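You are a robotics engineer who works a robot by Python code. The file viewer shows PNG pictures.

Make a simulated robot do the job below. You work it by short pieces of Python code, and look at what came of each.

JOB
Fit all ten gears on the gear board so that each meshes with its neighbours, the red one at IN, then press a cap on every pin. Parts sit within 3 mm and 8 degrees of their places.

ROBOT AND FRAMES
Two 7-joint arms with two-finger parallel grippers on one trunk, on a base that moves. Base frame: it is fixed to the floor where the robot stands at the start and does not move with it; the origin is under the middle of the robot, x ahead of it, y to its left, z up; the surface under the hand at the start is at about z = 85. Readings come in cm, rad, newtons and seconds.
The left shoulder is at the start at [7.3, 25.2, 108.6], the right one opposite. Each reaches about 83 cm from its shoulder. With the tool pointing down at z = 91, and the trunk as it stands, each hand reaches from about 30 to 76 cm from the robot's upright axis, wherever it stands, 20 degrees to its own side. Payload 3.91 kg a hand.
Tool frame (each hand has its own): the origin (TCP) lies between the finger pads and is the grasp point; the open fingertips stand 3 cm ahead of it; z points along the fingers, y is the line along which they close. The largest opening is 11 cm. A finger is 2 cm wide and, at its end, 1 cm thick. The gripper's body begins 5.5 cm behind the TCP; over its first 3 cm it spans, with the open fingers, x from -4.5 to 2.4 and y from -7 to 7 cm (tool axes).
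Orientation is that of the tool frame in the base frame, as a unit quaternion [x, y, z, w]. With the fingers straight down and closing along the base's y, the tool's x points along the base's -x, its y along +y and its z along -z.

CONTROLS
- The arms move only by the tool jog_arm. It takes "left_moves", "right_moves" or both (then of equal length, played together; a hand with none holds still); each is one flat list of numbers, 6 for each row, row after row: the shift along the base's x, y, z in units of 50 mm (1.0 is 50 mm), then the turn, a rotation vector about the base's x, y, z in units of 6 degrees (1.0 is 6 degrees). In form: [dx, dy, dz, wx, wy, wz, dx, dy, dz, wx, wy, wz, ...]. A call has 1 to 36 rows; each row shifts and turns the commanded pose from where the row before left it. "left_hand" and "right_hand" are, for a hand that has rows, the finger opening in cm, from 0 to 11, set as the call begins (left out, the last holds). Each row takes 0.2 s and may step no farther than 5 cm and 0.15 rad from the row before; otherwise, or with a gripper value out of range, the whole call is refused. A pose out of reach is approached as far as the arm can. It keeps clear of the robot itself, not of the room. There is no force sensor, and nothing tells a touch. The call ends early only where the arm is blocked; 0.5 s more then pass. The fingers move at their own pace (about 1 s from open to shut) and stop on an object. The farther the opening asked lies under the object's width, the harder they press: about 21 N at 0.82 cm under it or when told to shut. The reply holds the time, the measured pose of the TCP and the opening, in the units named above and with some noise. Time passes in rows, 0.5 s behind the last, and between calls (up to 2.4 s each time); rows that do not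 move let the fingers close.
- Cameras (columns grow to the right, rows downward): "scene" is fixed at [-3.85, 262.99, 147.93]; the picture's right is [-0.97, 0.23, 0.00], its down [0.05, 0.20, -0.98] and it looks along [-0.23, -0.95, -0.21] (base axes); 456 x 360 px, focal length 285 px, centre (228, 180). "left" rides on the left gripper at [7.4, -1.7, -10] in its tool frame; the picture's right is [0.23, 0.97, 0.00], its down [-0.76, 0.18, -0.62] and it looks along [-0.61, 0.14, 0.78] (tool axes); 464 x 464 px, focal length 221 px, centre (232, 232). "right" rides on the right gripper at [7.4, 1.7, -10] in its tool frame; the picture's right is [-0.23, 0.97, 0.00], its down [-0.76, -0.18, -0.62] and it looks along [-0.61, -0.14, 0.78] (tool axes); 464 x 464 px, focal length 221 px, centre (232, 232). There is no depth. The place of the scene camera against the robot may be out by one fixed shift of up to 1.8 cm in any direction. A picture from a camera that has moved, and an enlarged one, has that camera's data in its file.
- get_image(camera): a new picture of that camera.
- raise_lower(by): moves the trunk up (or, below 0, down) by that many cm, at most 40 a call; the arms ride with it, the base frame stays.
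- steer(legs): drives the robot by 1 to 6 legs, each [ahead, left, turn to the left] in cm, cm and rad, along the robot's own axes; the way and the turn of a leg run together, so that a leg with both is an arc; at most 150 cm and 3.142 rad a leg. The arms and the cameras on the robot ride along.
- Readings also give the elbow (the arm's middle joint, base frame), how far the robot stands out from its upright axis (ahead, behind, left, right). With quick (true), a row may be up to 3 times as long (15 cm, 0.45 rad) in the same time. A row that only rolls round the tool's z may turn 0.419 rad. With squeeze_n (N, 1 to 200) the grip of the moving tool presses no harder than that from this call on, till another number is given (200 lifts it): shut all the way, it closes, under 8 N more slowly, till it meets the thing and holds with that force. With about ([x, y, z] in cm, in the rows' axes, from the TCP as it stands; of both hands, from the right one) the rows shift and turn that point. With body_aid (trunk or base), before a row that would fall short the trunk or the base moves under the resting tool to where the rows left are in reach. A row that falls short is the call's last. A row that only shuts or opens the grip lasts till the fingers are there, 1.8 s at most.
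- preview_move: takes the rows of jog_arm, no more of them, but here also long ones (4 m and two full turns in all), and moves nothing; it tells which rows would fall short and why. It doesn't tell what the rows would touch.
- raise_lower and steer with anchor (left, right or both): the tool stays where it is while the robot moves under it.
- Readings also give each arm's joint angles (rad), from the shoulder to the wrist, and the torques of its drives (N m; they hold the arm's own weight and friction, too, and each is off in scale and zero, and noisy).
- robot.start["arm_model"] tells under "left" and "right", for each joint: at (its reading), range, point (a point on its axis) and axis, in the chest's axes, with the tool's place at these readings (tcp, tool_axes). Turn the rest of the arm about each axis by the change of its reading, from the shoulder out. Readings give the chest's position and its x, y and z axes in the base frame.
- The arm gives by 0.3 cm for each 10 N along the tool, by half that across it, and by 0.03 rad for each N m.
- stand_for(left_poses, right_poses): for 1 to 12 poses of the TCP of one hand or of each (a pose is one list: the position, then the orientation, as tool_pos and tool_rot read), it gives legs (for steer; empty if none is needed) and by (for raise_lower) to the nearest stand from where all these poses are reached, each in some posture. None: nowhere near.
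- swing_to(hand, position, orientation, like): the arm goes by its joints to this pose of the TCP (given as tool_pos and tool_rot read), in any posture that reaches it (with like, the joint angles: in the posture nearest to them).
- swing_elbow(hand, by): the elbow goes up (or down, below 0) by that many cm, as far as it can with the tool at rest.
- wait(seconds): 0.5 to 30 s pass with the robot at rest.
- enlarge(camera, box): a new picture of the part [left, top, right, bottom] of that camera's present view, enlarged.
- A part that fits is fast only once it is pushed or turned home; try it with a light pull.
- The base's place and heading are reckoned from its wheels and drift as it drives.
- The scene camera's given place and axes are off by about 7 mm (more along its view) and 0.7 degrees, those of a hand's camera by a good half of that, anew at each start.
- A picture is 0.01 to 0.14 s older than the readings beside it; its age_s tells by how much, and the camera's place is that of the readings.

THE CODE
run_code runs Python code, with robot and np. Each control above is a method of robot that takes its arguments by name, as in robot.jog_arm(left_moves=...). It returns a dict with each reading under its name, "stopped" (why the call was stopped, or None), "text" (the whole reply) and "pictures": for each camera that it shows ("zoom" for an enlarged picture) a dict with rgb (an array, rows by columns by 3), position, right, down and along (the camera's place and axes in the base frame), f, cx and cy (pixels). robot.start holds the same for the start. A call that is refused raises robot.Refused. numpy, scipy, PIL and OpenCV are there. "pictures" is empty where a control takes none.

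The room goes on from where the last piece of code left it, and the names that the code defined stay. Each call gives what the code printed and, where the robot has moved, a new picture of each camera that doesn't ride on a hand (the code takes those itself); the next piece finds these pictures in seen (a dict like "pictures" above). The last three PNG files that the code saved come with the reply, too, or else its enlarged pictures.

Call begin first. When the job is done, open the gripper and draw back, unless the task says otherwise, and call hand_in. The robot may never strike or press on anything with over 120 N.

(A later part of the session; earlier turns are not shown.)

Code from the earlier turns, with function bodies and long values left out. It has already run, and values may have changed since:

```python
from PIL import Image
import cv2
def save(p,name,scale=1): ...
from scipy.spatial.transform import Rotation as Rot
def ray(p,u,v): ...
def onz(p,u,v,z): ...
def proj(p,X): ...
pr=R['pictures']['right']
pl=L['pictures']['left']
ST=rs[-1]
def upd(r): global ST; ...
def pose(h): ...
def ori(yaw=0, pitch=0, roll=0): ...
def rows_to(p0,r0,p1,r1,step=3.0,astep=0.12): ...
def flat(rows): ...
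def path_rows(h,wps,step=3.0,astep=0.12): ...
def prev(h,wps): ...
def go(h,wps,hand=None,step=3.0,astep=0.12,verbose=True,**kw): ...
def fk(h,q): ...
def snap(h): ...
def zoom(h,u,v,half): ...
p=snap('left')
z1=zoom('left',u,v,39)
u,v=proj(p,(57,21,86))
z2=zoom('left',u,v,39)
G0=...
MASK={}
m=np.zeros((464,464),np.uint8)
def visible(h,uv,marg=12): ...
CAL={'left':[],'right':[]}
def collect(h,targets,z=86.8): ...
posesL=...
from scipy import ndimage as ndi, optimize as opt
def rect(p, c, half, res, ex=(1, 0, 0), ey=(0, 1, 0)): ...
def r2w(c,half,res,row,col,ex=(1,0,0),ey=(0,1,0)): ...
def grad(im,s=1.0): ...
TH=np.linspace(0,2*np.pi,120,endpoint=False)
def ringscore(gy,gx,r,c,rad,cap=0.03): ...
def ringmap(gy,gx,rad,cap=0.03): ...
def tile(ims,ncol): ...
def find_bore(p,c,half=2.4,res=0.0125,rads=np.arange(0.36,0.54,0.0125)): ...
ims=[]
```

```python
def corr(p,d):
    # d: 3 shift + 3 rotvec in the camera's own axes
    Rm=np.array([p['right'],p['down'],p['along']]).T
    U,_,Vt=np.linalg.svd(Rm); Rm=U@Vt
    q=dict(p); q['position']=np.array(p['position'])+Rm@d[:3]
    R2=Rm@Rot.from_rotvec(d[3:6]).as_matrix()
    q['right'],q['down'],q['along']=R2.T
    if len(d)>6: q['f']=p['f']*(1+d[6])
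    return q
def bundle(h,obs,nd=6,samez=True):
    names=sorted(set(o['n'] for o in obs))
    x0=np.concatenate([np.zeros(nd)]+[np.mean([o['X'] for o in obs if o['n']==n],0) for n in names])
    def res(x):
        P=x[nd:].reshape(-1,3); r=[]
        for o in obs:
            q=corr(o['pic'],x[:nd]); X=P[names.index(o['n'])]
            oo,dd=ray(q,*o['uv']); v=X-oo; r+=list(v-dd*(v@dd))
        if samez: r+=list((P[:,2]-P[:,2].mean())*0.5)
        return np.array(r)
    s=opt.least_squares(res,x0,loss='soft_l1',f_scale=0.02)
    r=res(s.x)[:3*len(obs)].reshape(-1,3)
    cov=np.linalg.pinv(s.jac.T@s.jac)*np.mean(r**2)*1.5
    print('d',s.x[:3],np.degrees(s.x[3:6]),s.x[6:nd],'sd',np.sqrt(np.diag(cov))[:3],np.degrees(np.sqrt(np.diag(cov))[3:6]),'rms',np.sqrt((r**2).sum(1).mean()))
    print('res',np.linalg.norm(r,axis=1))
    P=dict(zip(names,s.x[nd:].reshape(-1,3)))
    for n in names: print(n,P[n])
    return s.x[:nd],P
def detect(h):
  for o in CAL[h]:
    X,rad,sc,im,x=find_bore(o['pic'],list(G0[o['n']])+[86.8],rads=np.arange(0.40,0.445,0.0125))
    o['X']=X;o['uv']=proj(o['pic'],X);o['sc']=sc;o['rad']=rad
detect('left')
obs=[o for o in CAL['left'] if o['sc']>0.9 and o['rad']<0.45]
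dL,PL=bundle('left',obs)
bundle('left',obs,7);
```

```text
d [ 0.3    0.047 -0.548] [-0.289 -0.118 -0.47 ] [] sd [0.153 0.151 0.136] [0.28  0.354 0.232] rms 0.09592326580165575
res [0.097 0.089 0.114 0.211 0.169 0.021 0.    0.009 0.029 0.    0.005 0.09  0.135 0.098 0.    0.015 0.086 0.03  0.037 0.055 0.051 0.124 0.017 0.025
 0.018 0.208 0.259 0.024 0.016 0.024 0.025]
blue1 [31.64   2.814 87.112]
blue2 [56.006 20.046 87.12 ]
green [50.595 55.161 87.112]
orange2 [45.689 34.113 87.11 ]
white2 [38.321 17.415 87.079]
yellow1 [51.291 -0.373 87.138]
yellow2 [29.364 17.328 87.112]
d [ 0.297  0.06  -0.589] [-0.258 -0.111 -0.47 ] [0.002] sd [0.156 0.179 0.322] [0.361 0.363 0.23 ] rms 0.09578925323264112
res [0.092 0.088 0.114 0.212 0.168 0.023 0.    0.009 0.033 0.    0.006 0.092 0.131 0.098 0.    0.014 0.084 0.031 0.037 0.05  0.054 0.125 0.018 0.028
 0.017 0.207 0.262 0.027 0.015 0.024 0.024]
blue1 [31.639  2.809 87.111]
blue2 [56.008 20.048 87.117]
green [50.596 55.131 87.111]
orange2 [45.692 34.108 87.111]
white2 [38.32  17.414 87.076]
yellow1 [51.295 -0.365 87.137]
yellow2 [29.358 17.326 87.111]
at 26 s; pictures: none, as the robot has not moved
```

```python
for o in obs:
    q=corr(o['pic'],dL); X=PL[o['n']]; print(o['view'],o['n'],onz(q,*o['uv'],X[2])[:2]-X[:2],o['pic']['age_s'],o['pic']['position'])
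def one(h,n,d=None):
    p=snap(h); uv=proj(p,list(G0[n])+[86.8]); zz=zoom(h,uv[0],uv[1],39)
    if d is not None: zz=corr(zz,d)
    X,rad,sc,im,x=find_bore(zz,list(G0[n])+[87.1],rads=np.arange(0.40,0.445,0.0125)); return X,zz['position'],zz['along']
for P in [((42,20,97),ori(0)),((42,17,97),ori(0))]:
    go('left',[P])
    for i in range(3):
        print(ST['time'],one('left','white2',dL),ST['left_tool_pos'],ST['chest position'],ST['robot x, y, heading']); upd(robot.wait(seconds=1.0))
```

```text
7.3 yellow1 [ 0.026 -0.12 ] 0.076 [ 34.93  18.36 112.04]
7.3 white2 [-0.005 -0.089] 0.076 [ 34.93  18.36 112.04]
7.3 blue2 [-0.039 -0.111] 0.076 [ 34.93  18.36 112.04]
10.2 white2 [ 0.142 -0.157] 0.071 [ 38.24  15.66 106.97]
10.2 orange2 [ 0.111 -0.141] 0.071 [ 38.24  15.66 106.97]
11.8 white2 [-0.022  0.002] 0.077 [ 44.45  16.57 108.01]
11.8 yellow2 [-0.  0.] 0.077 [ 44.45  16.57 108.01]
11.8 blue2 [0.001 0.009] 0.077 [ 44.45  16.57 108.01]
11.8 orange2 [-0.018  0.029] 0.077 [ 44.45  16.57 108.01]
15.9 blue1 [ 0. -0.] 0.077 [ 37.66  18.96 108.08]
15.9 white2 [-0.005 -0.   ] 0.077 [ 37.66  18.96 108.08]
17.9 white2 [ 0.085 -0.038] 0.085 [ 47.66  20.42 112.18]
17.9 blue2 [0.142 0.009] 0.085 [ 47.66  20.42 112.18]
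17.9 orange2 [0.094 0.026] 0.085 [ 47.66  20.42 112.18]
17.9 green [ 0. -0.] 0.085 [ 47.66  20.42 112.18]
19.8 yellow1 [0.013 0.008] 0.076 [ 31.66  18.21 105.87]
19.8 white2 [-0.008  0.086] 0.076 [ 31.66  18.21 105.87]
19.8 blue2 [0.006 0.03 ] 0.076 [ 31.66  18.21 105.87]
19.8 orange2 [-0.015  0.035] 0.076 [ 31.66  18.21 105.87]
21.1 white2 [-0.008  0.054] 0.081 [ 37.79  16.75 108.83]
21.1 blue2 [0.051 0.036] 0.081 [ 37.79  16.75 108.83]
21.1 orange2 [0.049 0.156] 0.081 [ 37.79  16.75 108.83]
23.0 white2 [0.009 0.014] 0.089 [ 37.66  20.18 109.92]
23.0 blue2 [ 0.025 -0.016] 0.089 [ 37.66  20.18 109.92]
23.0 orange2 [ 0.01  -0.016] 0.089 [ 37.66  20.18 109.92]
24.3 blue2 [-0.239 -0.052] 0.094 [ 44.79  18.29 105.09]
24.3 orange2 [-0.253 -0.085] 0.094 [ 44.79  18.29 105.09]
25.7 yellow1 [-0.009  0.028] 0.083 [ 40.58  18.39 118.12]
25.7 white2 [-0.015  0.006] 0.083 [ 40.58  18.39 118.12]
25.7 blue2 [-0.027 -0.001] 0.083 [ 40.58  18.39 118.12]
25.7 orange2 [-0.022 -0.017] 0.083 [ 40.58  18.39 118.12]
left at [42.07 19.99 96.84] err [ 0.07 -0.01 -0.16] rot err [-0.115  0.115 -0.458] grip 10.98
27.2 (array([38.347, 17.424, 87.1  ]), array([ 34.347,  18.646, 107.347]), array([ 0.611,  0.135, -0.78 ])) [42.07, 19.99, 96.84] [5.49, -0.02, 109.62] [-0.13, -0.4, 0.001]
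28.2 (array([38.34 , 17.419, 87.1  ]), array([ 34.368,  18.626, 107.398]), array([ 0.611,  0.134, -0.78 ])) [42.08, 19.97, 96.88] [5.49, -0.03, 109.62] [-0.13, -0.4, 0.001]
29.2 (array([38.343, 17.42 , 87.1  ]), array([ 34.368,  18.626, 107.398]), array([ 0.611,  0.134, -0.781])) [42.08, 19.97, 96.88] [5.49, -0.03, 109.62] [-0.13, -0.4, 0.001]
left at [41.77 16.89 96.96] err [-0.23 -0.11 -0.04] rot err [0.115 0.115 0.   ] grip 10.98
30.8 (array([38.321, 17.439, 87.1  ]), array([ 34.186,  15.402, 107.578]), array([ 0.609,  0.142, -0.78 ])) [41.77, 16.89, 96.96] [5.51, -0.06, 109.58] [-0.13, -0.41, 0.001]
31.8 (array([38.275, 17.388, 87.1  ]), array([ 34.115,  15.533, 107.557]), array([ 0.611,  0.139, -0.779])) [41.89, 16.97, 97.02] [5.49, -0.03, 109.59] [-0.13, -0.4, 0.001]
32.8 (array([38.273, 17.384, 87.1  ]), array([ 34.115,  15.533, 107.557]), array([ 0.611,  0.139, -0.779])) [41.89, 16.97, 97.03] [5.49, -0.03, 109.58] [-0.13, -0.4, 0.001]
at 34 s; pictures: scene, 116_zoom.png, 119_zoom.png, 122_zoom.png
```

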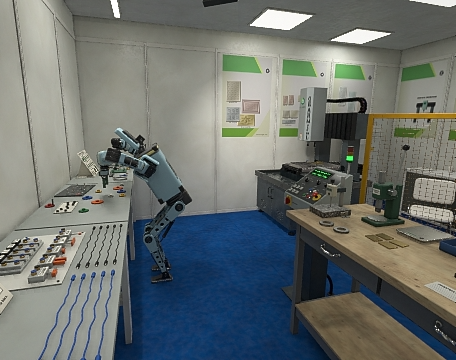

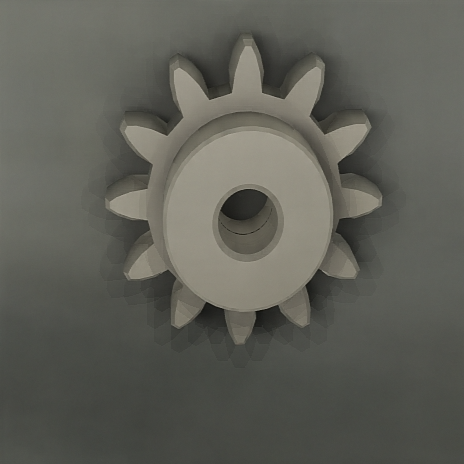

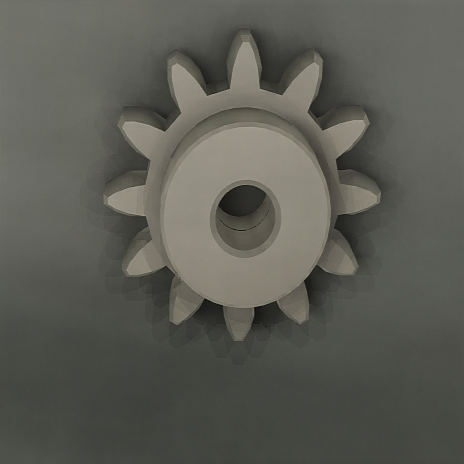

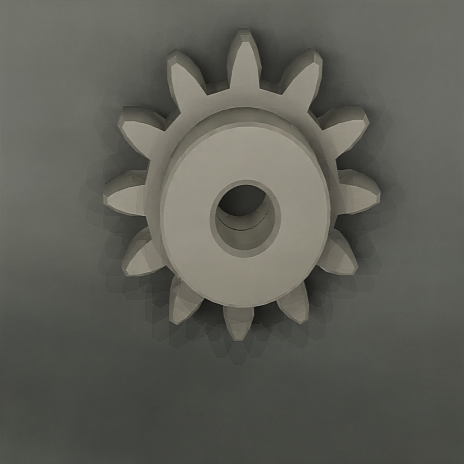

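```python
def settle(t=1.0): return upd(robot.wait(seconds=t))
CAL={'left':[],'right':[]}
posesL=[((41,18,95),ori(0)),((42,22,97),ori(45)),((44,24,98),ori(90)),((48,26,97),ori(60,-15)),((44,17,98),ori(-45)),((50,22,100),ori(0,-25)),((42,20,99),ori(0,20)),((45,22,100),ori(0,0,22)),((45,18,100),ori(0,0,-22)),((54,20,95),ori(0)),((57,24,96),ori(-40)),((55,24,96),ori(50)),((48,20,108),ori(0)),((46,36,98),ori(0))]
for P in posesL:
    t=prev('left',[P])
    if 'every row' not in t: print(P[0],t); continue
    go('left',[P],verbose=False); settle(1.2); print(collect('left',G0), pose('left')[0]-P[0])
detect('left')
obs=[o for o in CAL['left'] if o['sc']>0.9 and o['rad']<0.45]
dL,PL=bundle('left',obs)
for o in obs:
    q=corr(o['pic'],dL); X=PL[o['n']]; print(o['view'],o['n'],onz(q,*o['uv'],X[2])[:2]-X[:2])
Image.new('RGB',(8,8)).save('t.png')
```

```text
['yellow1', 'white2'] [0.15 0.08 0.05]
['white2', 'orange2'] [-0.27 -0.07  0.05]
['white2', 'yellow2', 'blue2', 'orange2'] [ 0.11  0.02 -0.06]
['white2', 'orange2'] [-0.12 -0.08  0.05]
['blue1', 'white2', 'orange2'] [0.13 0.01 0.  ]
['white2', 'blue2', 'orange2', 'green'] [-0.04  0.06 -0.16]
['yellow1', 'white2', 'blue2', 'orange2'] [ 0.02 -0.01  0.1 ]
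['white2', 'blue2', 'orange2'] [ 0.02 -0.09  0.08]
['white2', 'blue2', 'orange2'] [-0.03  0.13 -0.02]
['blue2', 'orange2'] [ 0.09  0.05 -0.02]
['blue2', 'red'] [-0.17 -0.01 -0.15]
['blue2', 'orange2'] [ 0.1  -0.06  0.2 ]
['yellow1', 'white2', 'blue2', 'orange2'] [-0.06 -0.09 -0.11]
['orange2', 'green'] [ 0.01  0.19 -0.13]
d [ 0.093 -0.173 -0.252] [-0.674  0.276 -0.43 ] [] sd [0.105 0.121 0.073] [0.249 0.223 0.172] rms 0.07746470916683415
res [0.016 0.033 0.068 0.079 0.123 0.    0.07  0.039 0.009 0.044 0.    0.175 0.227 0.057 0.033 0.027 0.03  0.074 0.107 0.083 0.086 0.112 0.056 0.132
 0.027 0.009 0.056 0.072 0.106 0.043 0.016 0.031 0.05  0.056 0.067 0.073 0.002 0.035]
blue1 [31.82   2.967 87.06 ]
blue2 [55.962 20.029 87.121]
green [50.501 54.894 87.05 ]
orange2 [45.724 33.955 87.035]
white2 [38.448 17.366 87.033]
yellow1 [51.336 -0.135 87.077]
yellow2 [29.766 17.283 87.06 ]
35.5 yellow1 [ 0.019 -0.017]
35.5 white2 [-0.002  0.033]
38.6 white2 [-0.027 -0.063]
38.6 orange2 [-0.029 -0.108]
41.6 white2 [0.126 0.026]
41.6 yellow2 [0. 0.]
41.6 blue2 [-0.077 -0.014]
41.6 orange2 [ 0.037 -0.017]
44.3 white2 [-0.007  0.006]
44.3 orange2 [-0.043 -0.012]
49.1 blue1 [-0. -0.]
49.1 white2 [-0.156 -0.079]
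49.1 orange2 [-0.213 -0.169]
52.3 white2 [ 0.06  -0.004]
52.3 blue2 [ 0.013 -0.03 ]
52.3 orange2 [ 0.022 -0.019]
52.3 green [0.021 0.039]
55.3 yellow1 [-0.009  0.093]
55.3 white2 [0.011 0.107]
55.3 blue2 [0.022 0.083]
55.3 orange2 [0.038 0.112]
58.0 white2 [0.06  0.095]
58.0 blue2 [0.074 0.002]
58.0 orange2 [0.134 0.087]
60.9 white2 [-0.013 -0.023]
60.9 blue2 [0.01  0.004]
60.9 orange2 [-0.035  0.045]
63.4 blue2 [0.064 0.047]
63.4 orange2 [0.102 0.036]
67.2 blue2 [-0.034  0.033]
72.2 blue2 [-0.004 -0.015]
72.2 orange2 [0.008 0.037]
75.5 yellow1 [-0.033 -0.039]
75.5 white2 [-0.031 -0.046]
75.5 blue2 [-0.055 -0.046]
75.5 orange2 [-0.063 -0.047]
78.5 orange2 [ 0.    -0.002]
78.5 green [-0.035 -0.037]
at 78 s; pictures: scene, t.png
```

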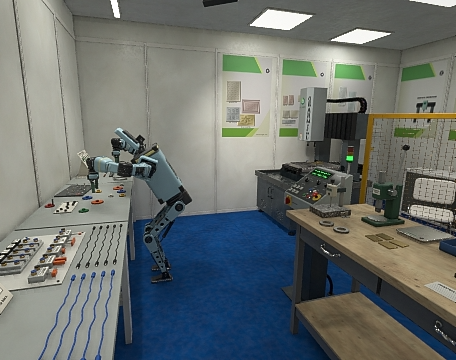

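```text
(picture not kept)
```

```python
def grip(h,w,n=1,**kw):
    r=upd(robot.jog_arm(**{h+'_moves':[0]*6*n,h+'_hand':w},**kw)); return r
def toolpic(h,p):
    # the picture with the nominal camera pose in the tool frame
    q=dict(p); s=1 if h=='left' else -1
    q['position']=NOM[h][0]; q['right'],q['down'],q['along']=NOM[h][1].T; return q
NOM={}
for h,pp,r0 in (('left',pl,robot.start),('right',pr,robot.start)):
    Rt=Rot.from_quat(r0[h+'_tool_rot']).as_matrix()
    print(Rt.T@(pp['position']-np.array(r0[h+'_tool_pos'])),Rt.T@np.array([pp['right'],pp['down'],pp['along']]).T)
acc=[];accR=[]
for i in range(3):
    settle(0.5); p=snap('left'); t,r=pose('left'); acc.append(r.inv().apply(p['position']-t)); accR.append(r.as_matrix().T@np.array([p['right'],p['down'],p['along']]).T)
print(acc,accR[0])
FP={}
go('left',[((46,44,100),ori())]); settle()
for w in (11,7,4,2.2,0):
    grip('left',w); settle(1.0); FP[w]=(ST['left_grip_width'],snap('left'),robot.enlarge(camera='left',box=[180,150,280,250])['pictures']['zoom'])
    print(ST['left_grip_width'],pose('left')[0])
save(FP[2.2][2],'a.png',2); save(FP[0][2],'b.png',2); save(FP[2.2][1],'c.png',2)
```

```text
[ 7.06 -1.63 -9.92] [[ 0.227 -0.761 -0.608]
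 [ 0.974  0.177  0.143]
 [-0.001 -0.624  0.781]]
[  7.33   1.61 -10.05] [[-0.228 -0.76  -0.608]
 [ 0.974 -0.178 -0.142]
 [-0.001 -0.625  0.781]]
[array([  7.31 ,  -1.7  , -10.098]), array([  7.31 ,  -1.7  , -10.098]), array([  7.31 ,  -1.7  , -10.098])] [[ 0.227 -0.762 -0.607]
 [ 0.974  0.177  0.142]
 [-0.001 -0.623  0.782]]
left at [ 45.86  43.92 100.09] err [-0.14 -0.08  0.09] rot err [0.344 0.344 0.   ] grip 10.98
10.98 [ 45.96  43.91 100.21]
6.98 [ 45.96  43.91 100.21]
4.03 [ 45.96  43.91 100.21]
2.21 [ 45.96  43.91 100.21]
0.01 [ 45.96  43.91 100.21]
at 90 s; pictures: scene, a.png, b.png, c.png
```

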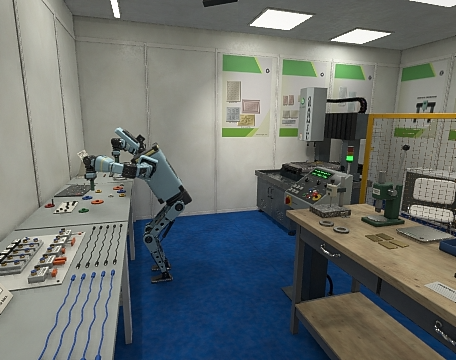

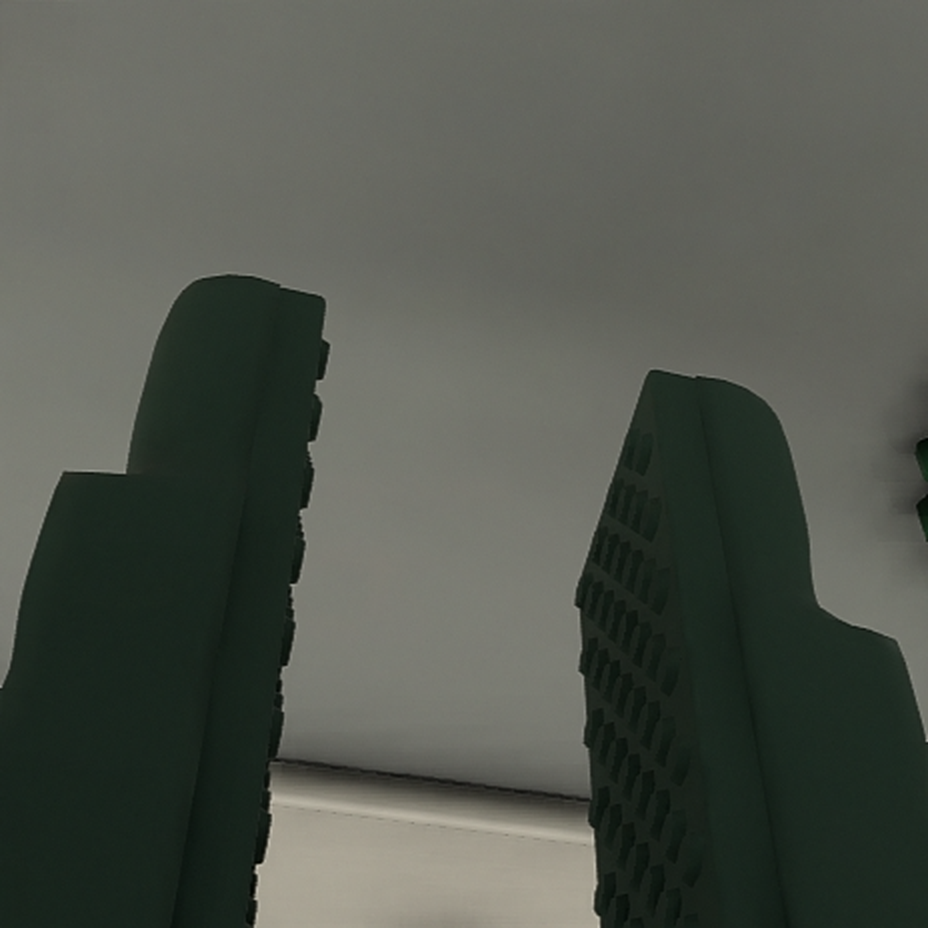

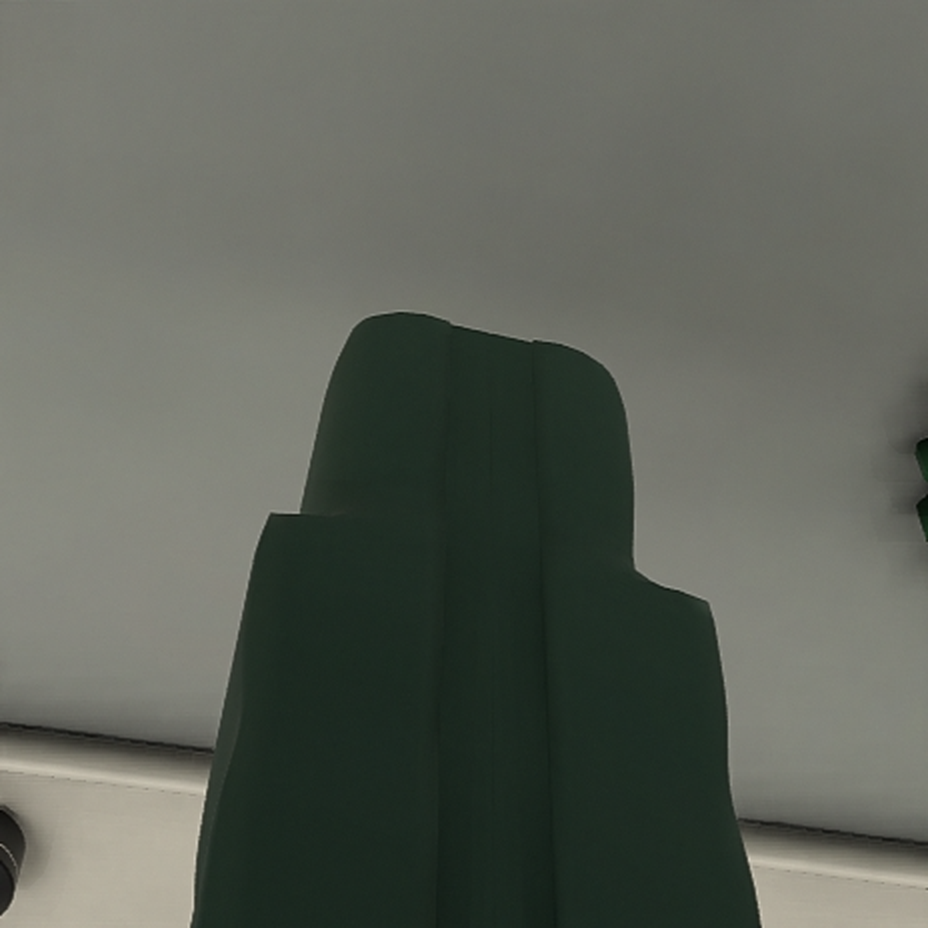

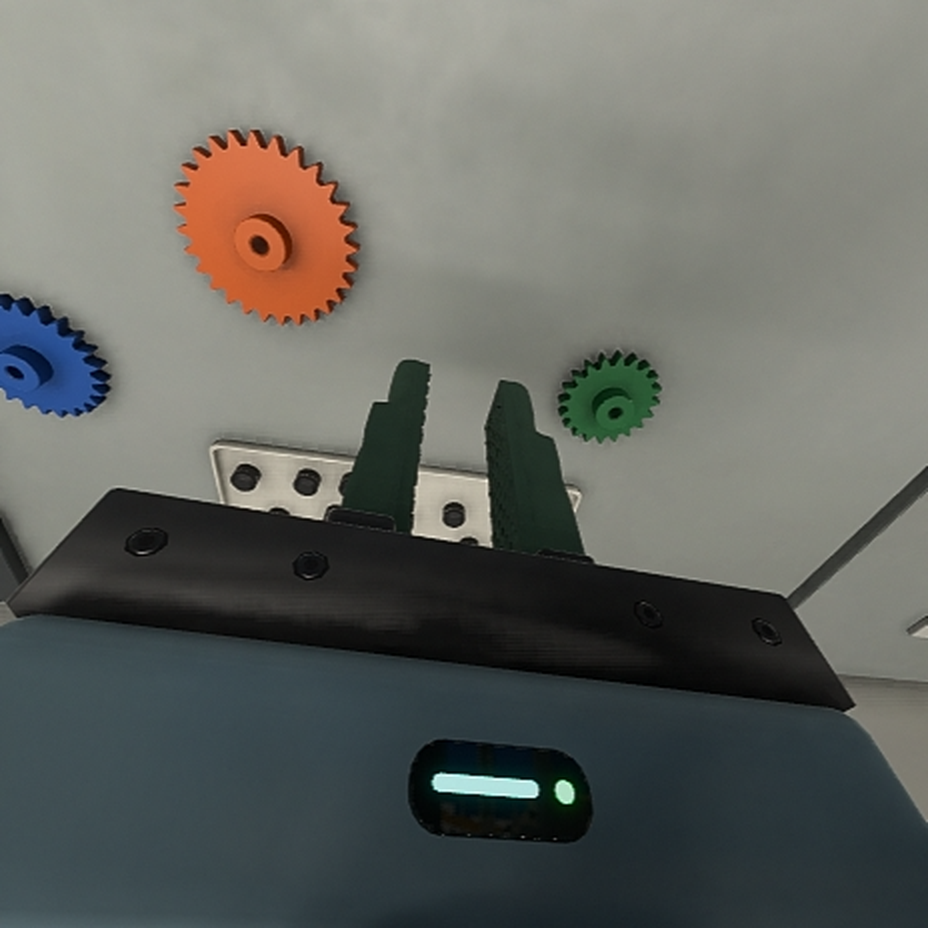

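```python
FZ=[]
for w in (0,2.2,4,7,11):
    grip('left',w); settle(1.0); p=snap('left'); ww=ST['left_grip_width']
    t,r=pose('left')
    zs=[]
    for s in (-1,1):
        uv=proj(p,t+r.apply([0.3,s*ww/2,2.5])); zs.append(zoom('left',uv[0],uv[1],39))
    FZ.append((ww,zs,t,r))
def collect(h,targets,z=86.8):
    p=snap(h); got=[]; t,r=pose(h)
    print('cam in tool',r.inv().apply(p['position']-t),(r.as_matrix().T@np.array([p['right'],p['down'],p['along']]).T).ravel())
    for n,xy in targets.items():
        X=np.array([xy[0],xy[1],z if len(xy)==2 else xy[2]])
        if (X-p['position'])@p['along']<3: continue
        uv=proj(p,X)
        if visible(h,uv) and np.linalg.norm(X-p['position'])<42:
            zz=zoom(h,uv[0],uv[1],39); CAL[h].append(dict(n=n,pic=zz,view=ST['time'],t=t,r=r,ST={k:v for k,v in ST.items() if k!='pictures'})); got.append(n)
    return got
CAL_old=CAL; CAL={'left':[],'right':[]}
for P in posesL[::-1]:
    t=prev('left',[P])
    if 'every row' not in t: print(P[0],t); continue
    go('left',[P],verbose=False); settle(1.5); collect('left',G0)
detect('left')
obs=[o for o in CAL['left'] if o['sc']>0.9 and o['rad']<0.45]
dL,PL=bundle('left',obs)
Image.fromarray(tile([z['rgb'] for f in FZ[1:4] for z in f[1]],2)).save('t.png')
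```

```text
cam in tool [ 7.227 -1.754 -9.954] [ 0.23  -0.761 -0.606  0.973  0.177  0.146 -0.004 -0.624  0.782]
cam in tool [  7.28   -1.7   -10.075] [ 0.227 -0.761 -0.608  0.974  0.177  0.143 -0.001 -0.624  0.781]
cam in tool [ 7.32  -1.655 -9.96 ] [ 0.227 -0.76  -0.609  0.974  0.176  0.143 -0.002 -0.625  0.78 ]
cam in tool [ 7.579 -1.774 -9.972] [ 0.228 -0.762 -0.607  0.974  0.178  0.142 -0.001 -0.623  0.782]
cam in tool [ 7.28  -1.634 -9.957] [ 0.228 -0.761 -0.607  0.974  0.179  0.141  0.001 -0.623  0.782]
cam in tool [  7.3    -1.758 -10.109] [ 0.228 -0.762 -0.607  0.974  0.179  0.142  0.    -0.623  0.782]
cam in tool [ 7.305 -1.637 -9.958] [ 0.229 -0.761 -0.607  0.973  0.18   0.141  0.002 -0.623  0.782]
cam in tool [  7.252  -1.484 -10.048] [ 0.224 -0.763 -0.606  0.975  0.176  0.139  0.    -0.622  0.783]
cam in tool [ 7.473 -1.586 -9.921] [ 0.227 -0.761 -0.607  0.974  0.178  0.141  0.    -0.624  0.782]
cam in tool [ 7.48  -1.672 -9.975] [ 0.227 -0.762 -0.606  0.974  0.177  0.141 -0.001 -0.622  0.783]
cam in tool [ 7.302 -1.886 -9.943] [ 0.226 -0.762 -0.607  0.974  0.175  0.143 -0.003 -0.623  0.782]
cam in tool [ 7.256 -1.816 -9.953] [ 0.225 -0.762 -0.607  0.974  0.175  0.142 -0.002 -0.623  0.782]
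cam in tool [ 7.283 -1.772 -9.915] [ 0.224 -0.763 -0.606  0.975  0.174  0.141 -0.002 -0.622  0.783]
cam in tool [ 7.266 -1.724 -9.791] [ 0.225 -0.762 -0.607  0.974  0.176  0.141 -0.001 -0.623  0.782]
d [ 0.112  0.158 -0.376] [-0.225  0.332 -0.395] [] sd [0.108 0.119 0.107] [0.222 0.237 0.184] rms 0.08100679790973409
res [0.048 0.043 0.024 0.015 0.086 0.055 0.048 0.105 0.064 0.06  0.055 0.006 0.038 0.012 0.117 0.118 0.103 0.062 0.154 0.15  0.116 0.091 0.101 0.044
 0.    0.093 0.087 0.154 0.159 0.054 0.    0.039 0.043 0.015 0.033 0.012]
blue1 [31.918  3.124 87.248]
blue2 [55.934 20.094 87.29 ]
green [50.46  54.886 87.356]
orange2 [45.75  34.002 87.245]
white2 [38.486 17.414 87.253]
yellow1 [51.458 -0.269 87.019]
yellow2 [29.488 17.307 87.248]
at 146 s; pictures: scene, t.png
```

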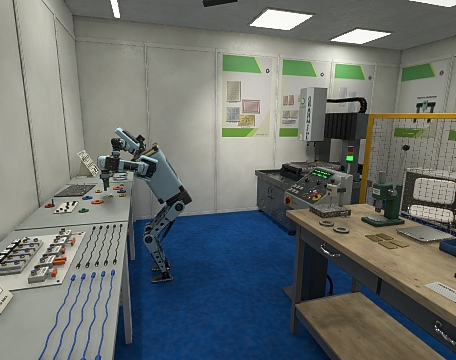

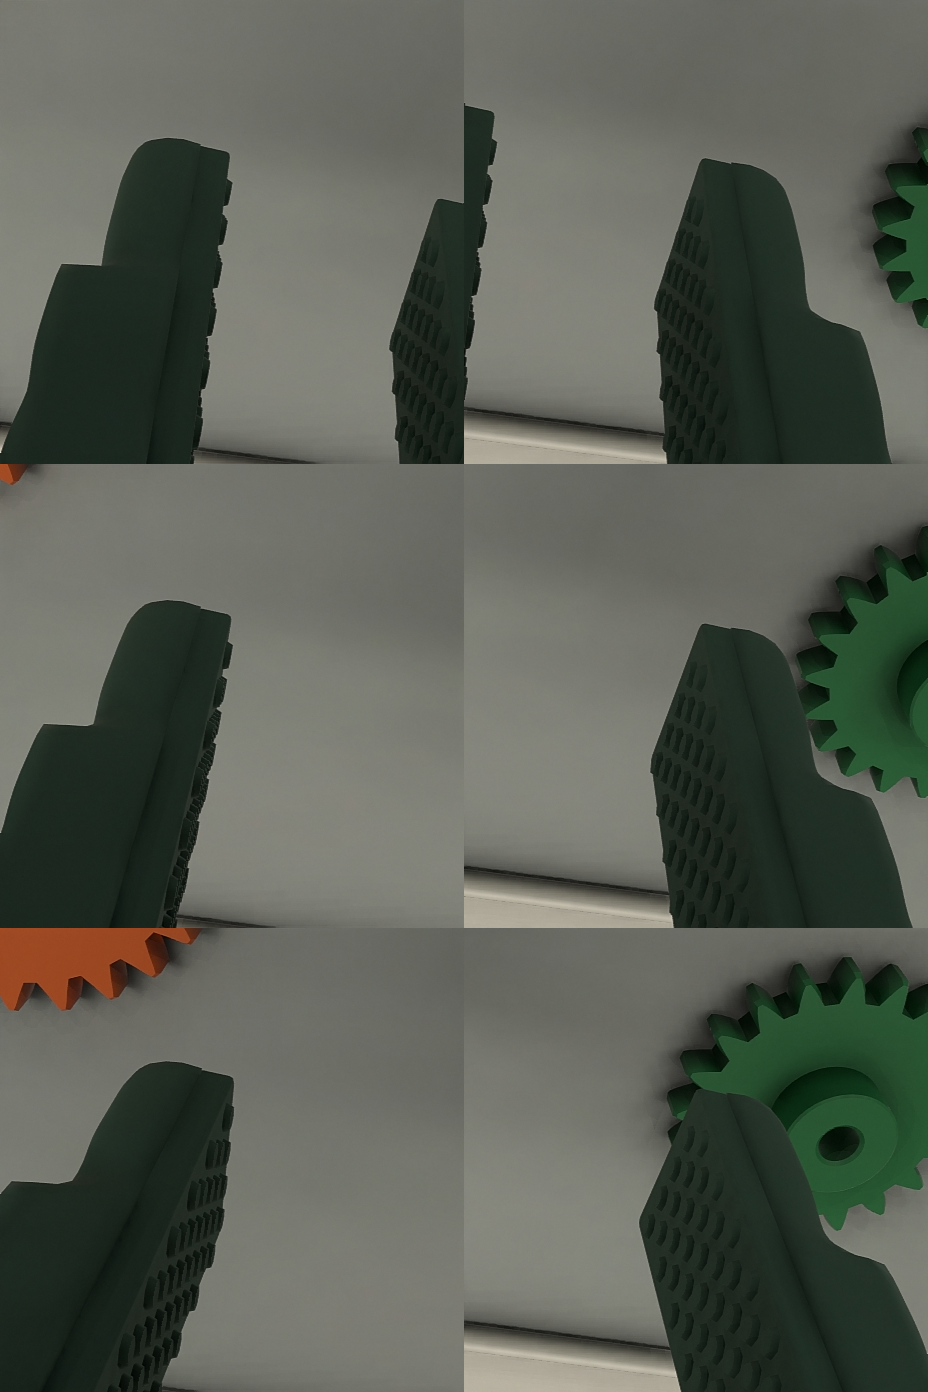

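```python
def mkR(a,b,c):
    M=np.array([a,b,c],float).T; U,_,Vt=np.linalg.svd(M); return U@Vt
NOM={'left':(np.array([7.35,-1.7,-10.0]),mkR([0.227,0.974,0],[-0.7615,0.1775,-0.6234],[-0.607,0.1415,0.782])),
     'right':(np.array([7.35,1.7,-10.0]),mkR([-0.227,0.974,0],[-0.7615,-0.1775,-0.6234],[-0.607,-0.1415,0.782]))}
def withpose(h,p,t,Rm):
    q=dict(p); q['position']=t+Rm@NOM[h][0]; q['right'],q['down'],q['along']=(Rm@NOM[h][1]).T; return q
def fkw(h,S):
    t,Rm,_,_=fk(h,S[h+'_joint angles']); C=mkR(*S['chest axes']); return np.array(S['chest position'])+C@t,C@Rm
o2=[dict(o,pic=withpose('left',o['pic'],o['t'],o['r'].as_matrix())) for o in obs]
d2,P2=bundle('left',o2)
o3=[dict(o,pic=withpose('left',o['pic'],*fkw('left',o['ST']))) for o in obs]
d3,P3=bundle('left',o3)
seenv=set()
for o in obs:
    if o['view'] in seenv: continue
    seenv.add(o['view']); t,Rm=fkw('left',o['ST']); print(t-o['t'],np.degrees(Rot.from_matrix(Rm@o['r'].as_matrix().T).as_rotvec()))
```

```text
d [ 0.079 -0.105 -0.323] [-0.485  0.202 -0.22 ] [] sd [0.061 0.064 0.049] [0.126 0.131 0.106] rms 0.05516135893883781
res [0.088 0.018 0.024 0.024 0.014 0.006 0.02  0.021 0.04  0.101 0.062 0.009 0.009 0.037 0.033 0.02  0.061 0.026 0.099 0.167 0.008 0.011 0.019 0.018
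 0.    0.054 0.067 0.085 0.053 0.074 0.    0.031 0.03  0.037 0.102 0.033]
blue1 [31.836  2.936 87.005]
blue2 [55.969 19.92  86.981]
green [50.591 54.977 87.003]
orange2 [45.721 33.903 87.064]
white2 [38.402 17.339 87.034]
yellow1 [51.206 -0.324 86.943]
yellow2 [29.392 17.182 87.005]
d [ 0.253  0.102 -0.293] [-0.225 -0.192 -0.36 ] [] sd [0.066 0.068 0.047] [0.14  0.148 0.104] rms 0.05301498410209188
res [0.017 0.034 0.015 0.046 0.017 0.038 0.053 0.015 0.043 0.047 0.081 0.065 0.052 0.02  0.033 0.006 0.005 0.023 0.026 0.03  0.048 0.079 0.062 0.036
 0.    0.042 0.078 0.052 0.135 0.011 0.    0.021 0.014 0.124 0.113 0.016]
blue1 [31.863  3.064 87.22 ]
blue2 [55.916 19.963 87.237]
green [50.626 54.578 87.218]
orange2 [45.8   33.875 87.173]
white2 [38.474 17.403 87.199]
yellow1 [51.194 -0.151 87.281]
yellow2 [29.688 17.337 87.22 ]
[ 0.153 -0.073 -0.09 ] [0.191 0.025 0.023]
[ 0.     0.048 -0.023] [ 0.159 -0.007  0.03 ]
[-0.033 -0.003 -0.06 ] [ 0.018  0.033 -0.121]
[-0.215  0.031  0.074] [-0.003 -0.119 -0.03 ]
[ 0.008 -0.123 -0.001] [-0.059  0.061 -0.034]
[0.048 0.04  0.109] [-0.014  0.031  0.125]
[-0.03   0.101 -0.041] [-0.05  -0.178  0.113]
[0.144 0.162 0.081] [-0.087  0.025 -0.034]
[-0.046  0.095  0.035] [-0.018 -0.083 -0.053]
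[-0.025  0.124 -0.03 ] [-0.018  0.031  0.026]
[-0.083 -0.108 -0.101] [ 0.066  0.112 -0.078]
[ 0.09   0.039 -0.136] [-0.014  0.055 -0.07 ]
[ 0.039 -0.187  0.137] [-0.053 -0.03  -0.232]
[ 0.021 -0.037 -0.095] [ 0.082 -0.083 -0.07 ]
at 146 s; pictures: none, as the robot has not moved
```

```python
print(prev('left',[((41,18,100),ori()),((34,46,96),ori())]))
go('left',[((41,18,100),ori()),((34,46,96),ori())])
print(prev('right',[((44,-23,96),ori())]))
go('right',[((44,-23,96),ori())]); settle()
FZ={'left':[],'right':[]}
for h in ('left','right'):
  for w in (11,9,7,4,2.2):
    grip(h,w); settle(0.7); ww=ST[h+'_grip_width']
    p=withpose(h,snap(h),np.zeros(3),np.eye(3))
    for s in (-1,1):
        uv=proj(p,[0.0,s*ww/2,2.8]); FZ[h].append((ww,s,withpose(h,zoom(h,uv[0],uv[1],39),np.zeros(3),np.eye(3))))
Image.fromarray(tile([f[2]['rgb'][100:364,100:364] for h in FZ for f in FZ[h]],5)).save('t.png')
```

```text
every row is in reach
left at [34.01 46.05 95.74] err [ 0.01  0.05 -0.26] rot err [-0.115  0.229 -0.229] grip 10.98
every row is in reach
right at [ 43.94 -23.22  96.17] err [-0.06 -0.22  0.17] rot err [-0.115  0.     0.   ] grip 10.99
at 164 s; pictures: scene, t.png
```

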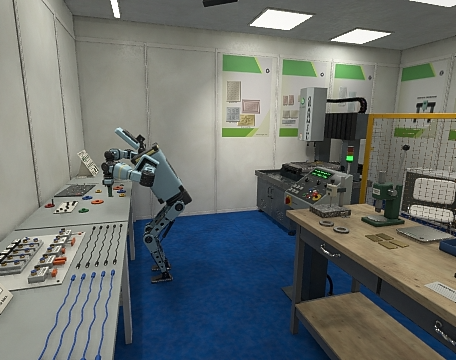

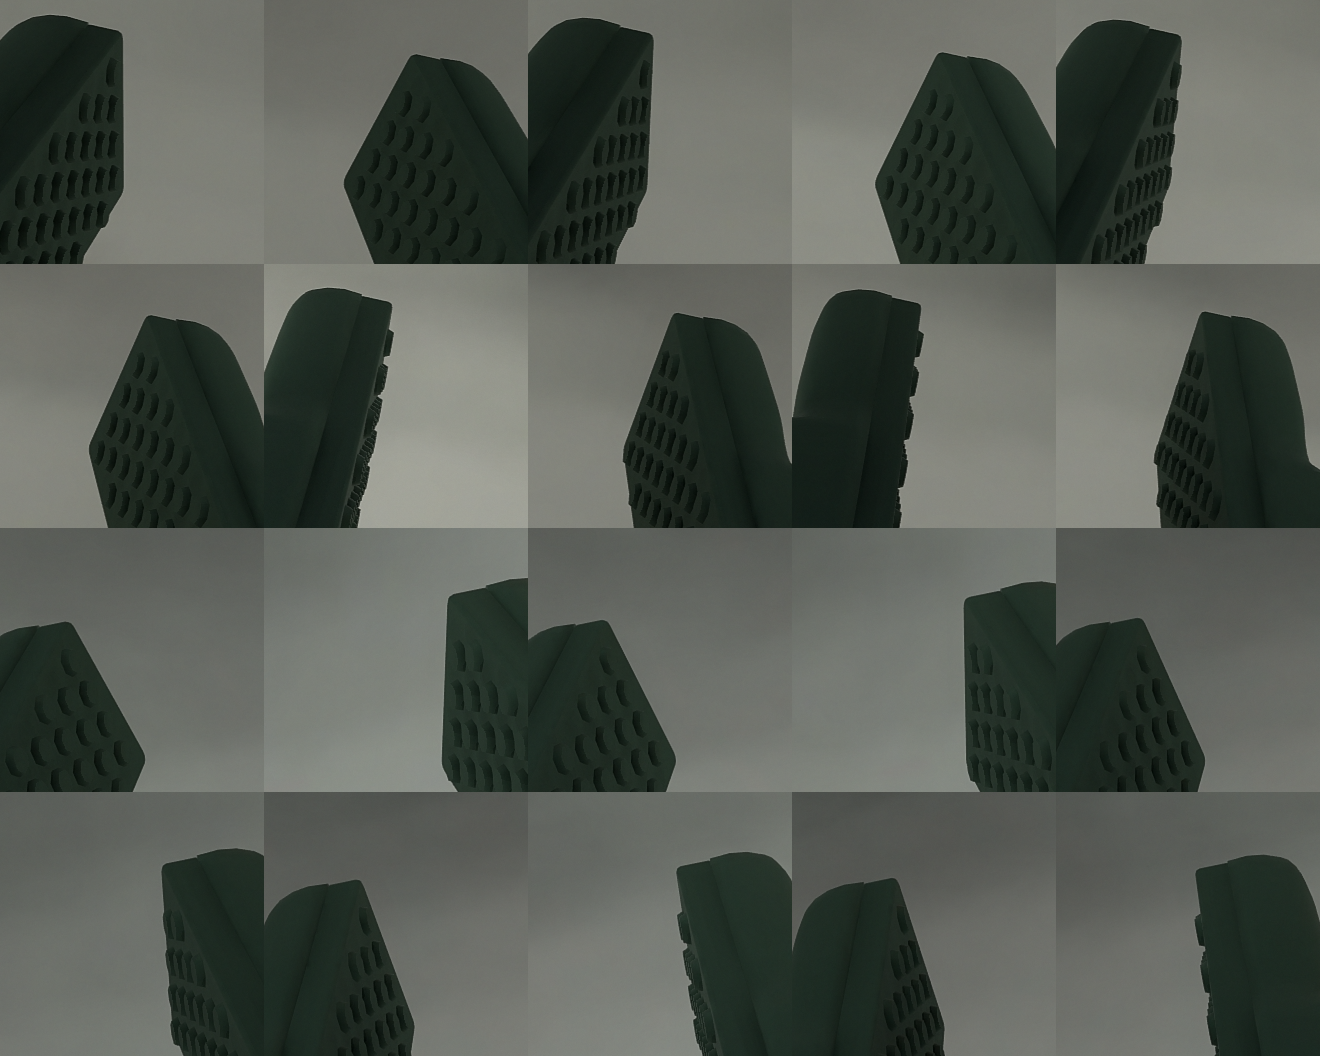

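```python
def edge_search(g,uv,nrm,rng,sign=1):
    s=np.arange(-rng,rng+0.01,0.25)
    P=uv[:,None,:]+s[None,:,None]*nrm[:,None,:]-0.5
    v=ndi.map_coordinates(g,[P[...,1],P[...,0]],order=1,mode='nearest')
    dv=ndi.gaussian_filter1d(v,3,axis=1,order=1)*4
    dv=dv*sign if sign else np.abs(dv)
    i=dv.argmax(1); k=np.arange(len(i)); return uv+s[i][:,None]*nrm, dv[k,i]
def pad_segments(w,s,a,e,tap):
    y=s*(w/2+e)
    return [((a,y+s*0.06,3),(a,y+s*0.2,3),(1,0,0)),((a*0.85,y,3),(-a*0.85,y,3),(0,-s,0)),((-a-tap*0.15,y,2.85),(-a-tap*1.2,y,1.8),(-1,-s,0))]
def fit_fingers(h,x0):
    x=np.array(x0,float)
    for rng in (22,10,4,3):
        E=[]
        for fi,(w,s,p) in enumerate(FZ[h]):
            q=corr(p,x[:6]); g=p['rgb'].astype(float)[...,0]
            good=(w>8) if (s==(-1 if h=='left' else 1)) else (w>6)
            for k,(A,B,o) in enumerate(pad_segments(w,s,*x[6:9])):
                if k>0 and not good: continue
                if k==2 and not (w>8 and s==(1 if h=='left' else -1)): continue
                t=np.linspace(0,1,6 if k==0 else 20)[:,None]; X=np.array(A)*(1-t)+np.array(B)*t
                uv=proj(q,X); d=uv[-1]-uv[0]; n=np.array([d[1],-d[0]])/np.linalg.norm(d)
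                if (proj(q,X[0]+0.1*np.array(o))-uv[0])@n<0: n=-n
                e,st=edge_search(g,uv,np.tile(n,(len(uv),1)),rng)
                E.append((fi,k,e[st>5]))
        def res(x):
            r=[]
            for fi,k,e in E:
                w,s,p=FZ[h][fi]; q=corr(p,x[:6]); A,B,o=pad_segments(w,s,*x[6:9])[k]
                a,b=proj(q,np.array([A,B])); d=b-a; n=np.array([d[1],-d[0]])/np.linalg.norm(d); r+=list((e-a)@n)
            r+=[(x[7]-0.02)*20,x[8]*5]; r+=list(x[3:6]*100)
            return np.array(r)
        S=opt.least_squares(res,x,loss='soft_l1',f_scale=0.5); x=S.x
    cov=np.linalg.pinv(S.jac.T@S.jac)*0.25
    print(h,x[:3],np.degrees(x[3:6]),x[6:],'rms',np.sqrt(np.mean(S.fun**2)),'sd',np.sqrt(np.diag(cov))[:3],np.degrees(np.sqrt(np.diag(cov))[3:6]))
    return x
xL=fit_fingers('left',list(d2)+[0.9,0.02,0]); xR=fit_fingers('right',[-0.3,-0.3,-0.3,0,0,0,0.9,0.02,0])
ims=[]
for h,x in (('left',xL),('right',xR)):
    for w,s,p in FZ[h]:
        im=np.ascontiguousarray(p['rgb']).copy(); q=corr(p,x[:6])
        for A,B,o in pad_segments(w,s,*x[6:9]):
            a,b=(proj(q,np.array([A,B]))-0.5)*16; cv2.line(im,tuple(a.astype(int).tolist()),tuple(b.astype(int).tolist()),(255,0,0),1,cv2.LINE_AA,4)
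        ims.append(im[120:384,100:364])
Image.fromarray(tile(ims,5)).save('t.png')
```

```text
left [ 0.017  0.01  -0.202] [-0.274  0.555 -0.261] [0.966 0.059 0.008] rms 0.2976685778610659 sd [0.026 0.052 0.018] [0.197 0.088 0.036]
right [-0.397  0.886  0.219] [-0.048  0.137 -0.227] [-0.393  0.02   0.   ] rms 0.42006542577379974 sd [0.085 0.042 0.031] [0.291 0.312 0.082]
at 164 s; pictures: t.png
```

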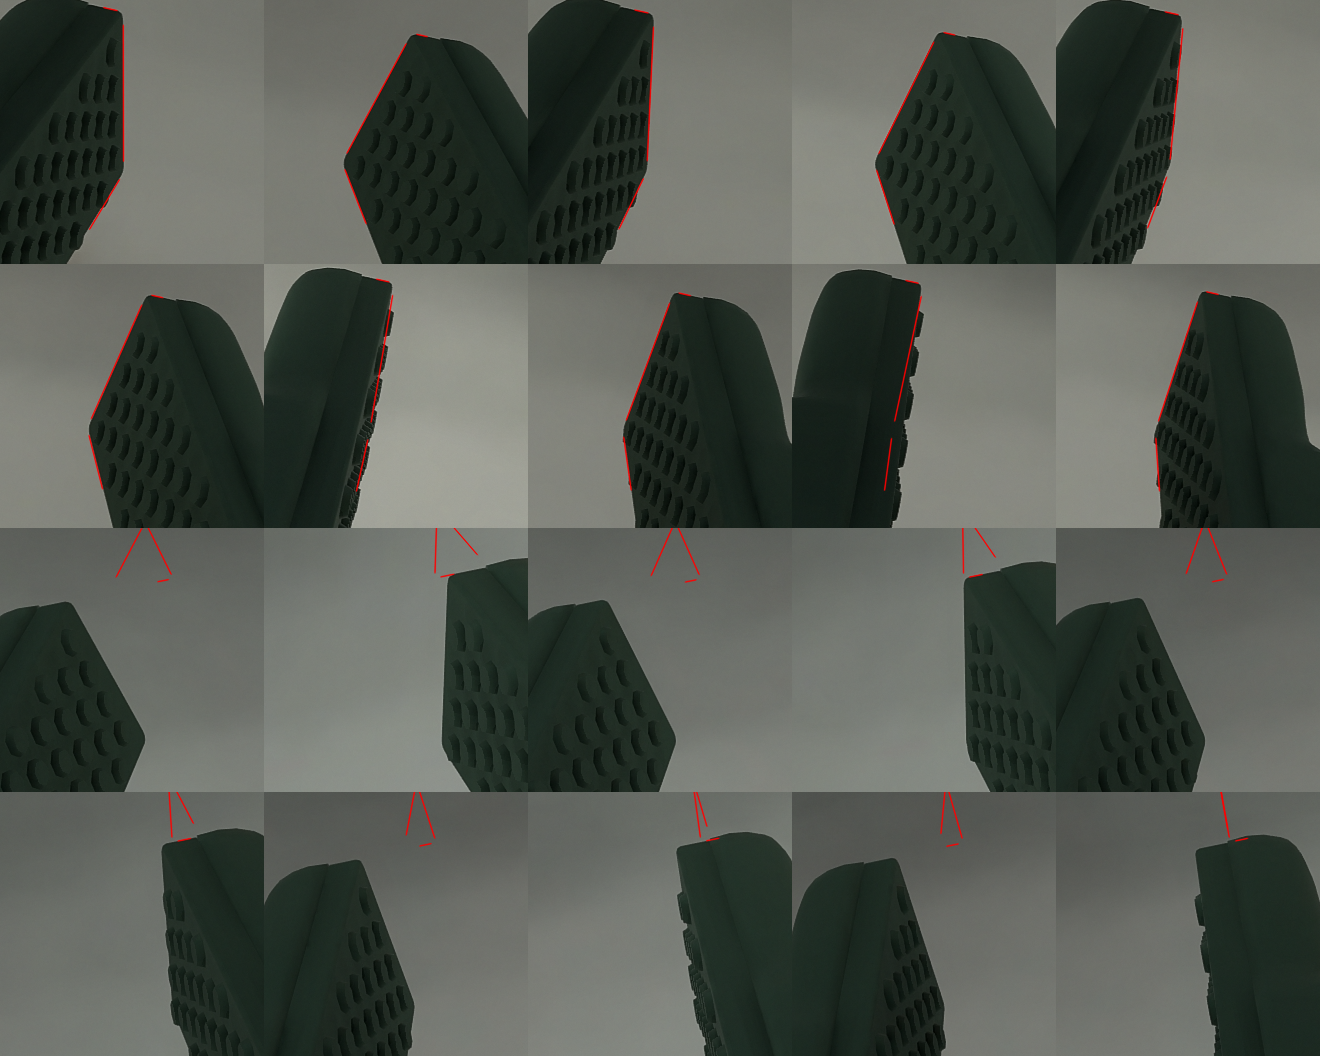

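```python
xR=fit_fingers('right',[0.05,-0.45,0.0,0,0,0,0.966,0.05,0]); xR=fit_fingers('right',xR)
ims=[]
for h,x in (('right',xR),):
    for w,s,p in FZ[h]:
        im=np.ascontiguousarray(p['rgb']).copy(); q=corr(p,x[:6])
        for A,B,o in pad_segments(w,s,*x[6:9]):
            a,b=(proj(q,np.array([A,B]))-0.5)*16; cv2.line(im,tuple(a.astype(int).tolist()),tuple(b.astype(int).tolist()),(255,0,0),1,cv2.LINE_AA,4)
        ims.append(im[120:384,100:364])
Image.fromarray(tile(ims,5)).save('t.png')
DC={'left':xL[:6],'right':xR[:6]}
def camtool(h,p):  # picture with calibrated pose in the tool frame
    return corr(withpose(h,p,np.zeros(3),np.eye(3)),DC[h])
def camw(h,p,t,Rm): return corr(withpose(h,p,t,Rm),DC[h])
# world-rectified views of gears
oo=[o for o in CAL['left'] if o['n']=='white2']
ims=[]
for o in oo[:9]:
    q=camw('left',o['pic'],o['t'],o['r'].as_matrix()); X=onz(q,*o['uv'],87.0); print(X,q['position']); ims.append(rect(q,X,2.6,0.0125))
Image.fromarray(tile(ims,3)).save('t2.png')
```

```text
right [-0.074 -0.536  1.079] [ 0.116 -0.068 -0.228] [0.96  0.021 0.004] rms 0.3053428040881325 sd [0.02  0.036 0.014] [0.151 0.071 0.027]
right [-0.071 -0.527  1.08 ] [ 0.153 -0.079 -0.232] [0.96  0.021 0.004] rms 0.31050243689037843 sd [0.019 0.037 0.014] [0.155 0.07  0.027]
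[38.417 17.423 87.   ] [ 40.431  18.229 118.008]
[38.455 17.384 87.   ] [ 37.561  20.124 110.113]
[38.535 17.434 87.   ] [ 37.585  16.585 108.812]
[38.379 17.277 87.   ] [ 31.318  18.143 105.916]
[38.449 17.429 87.   ] [ 47.676  20.496 112.489]
[38.494 17.271 87.   ] [ 37.48   21.015 108.109]
[38.444 17.35  87.   ] [ 47.157  21.288 108.767]
[38.309 17.317 87.   ] [ 45.704  16.487 108.321]
[38.45  17.455 87.   ] [ 37.934  15.6   107.127]
at 164 s; pictures: t.png, t2.png
```

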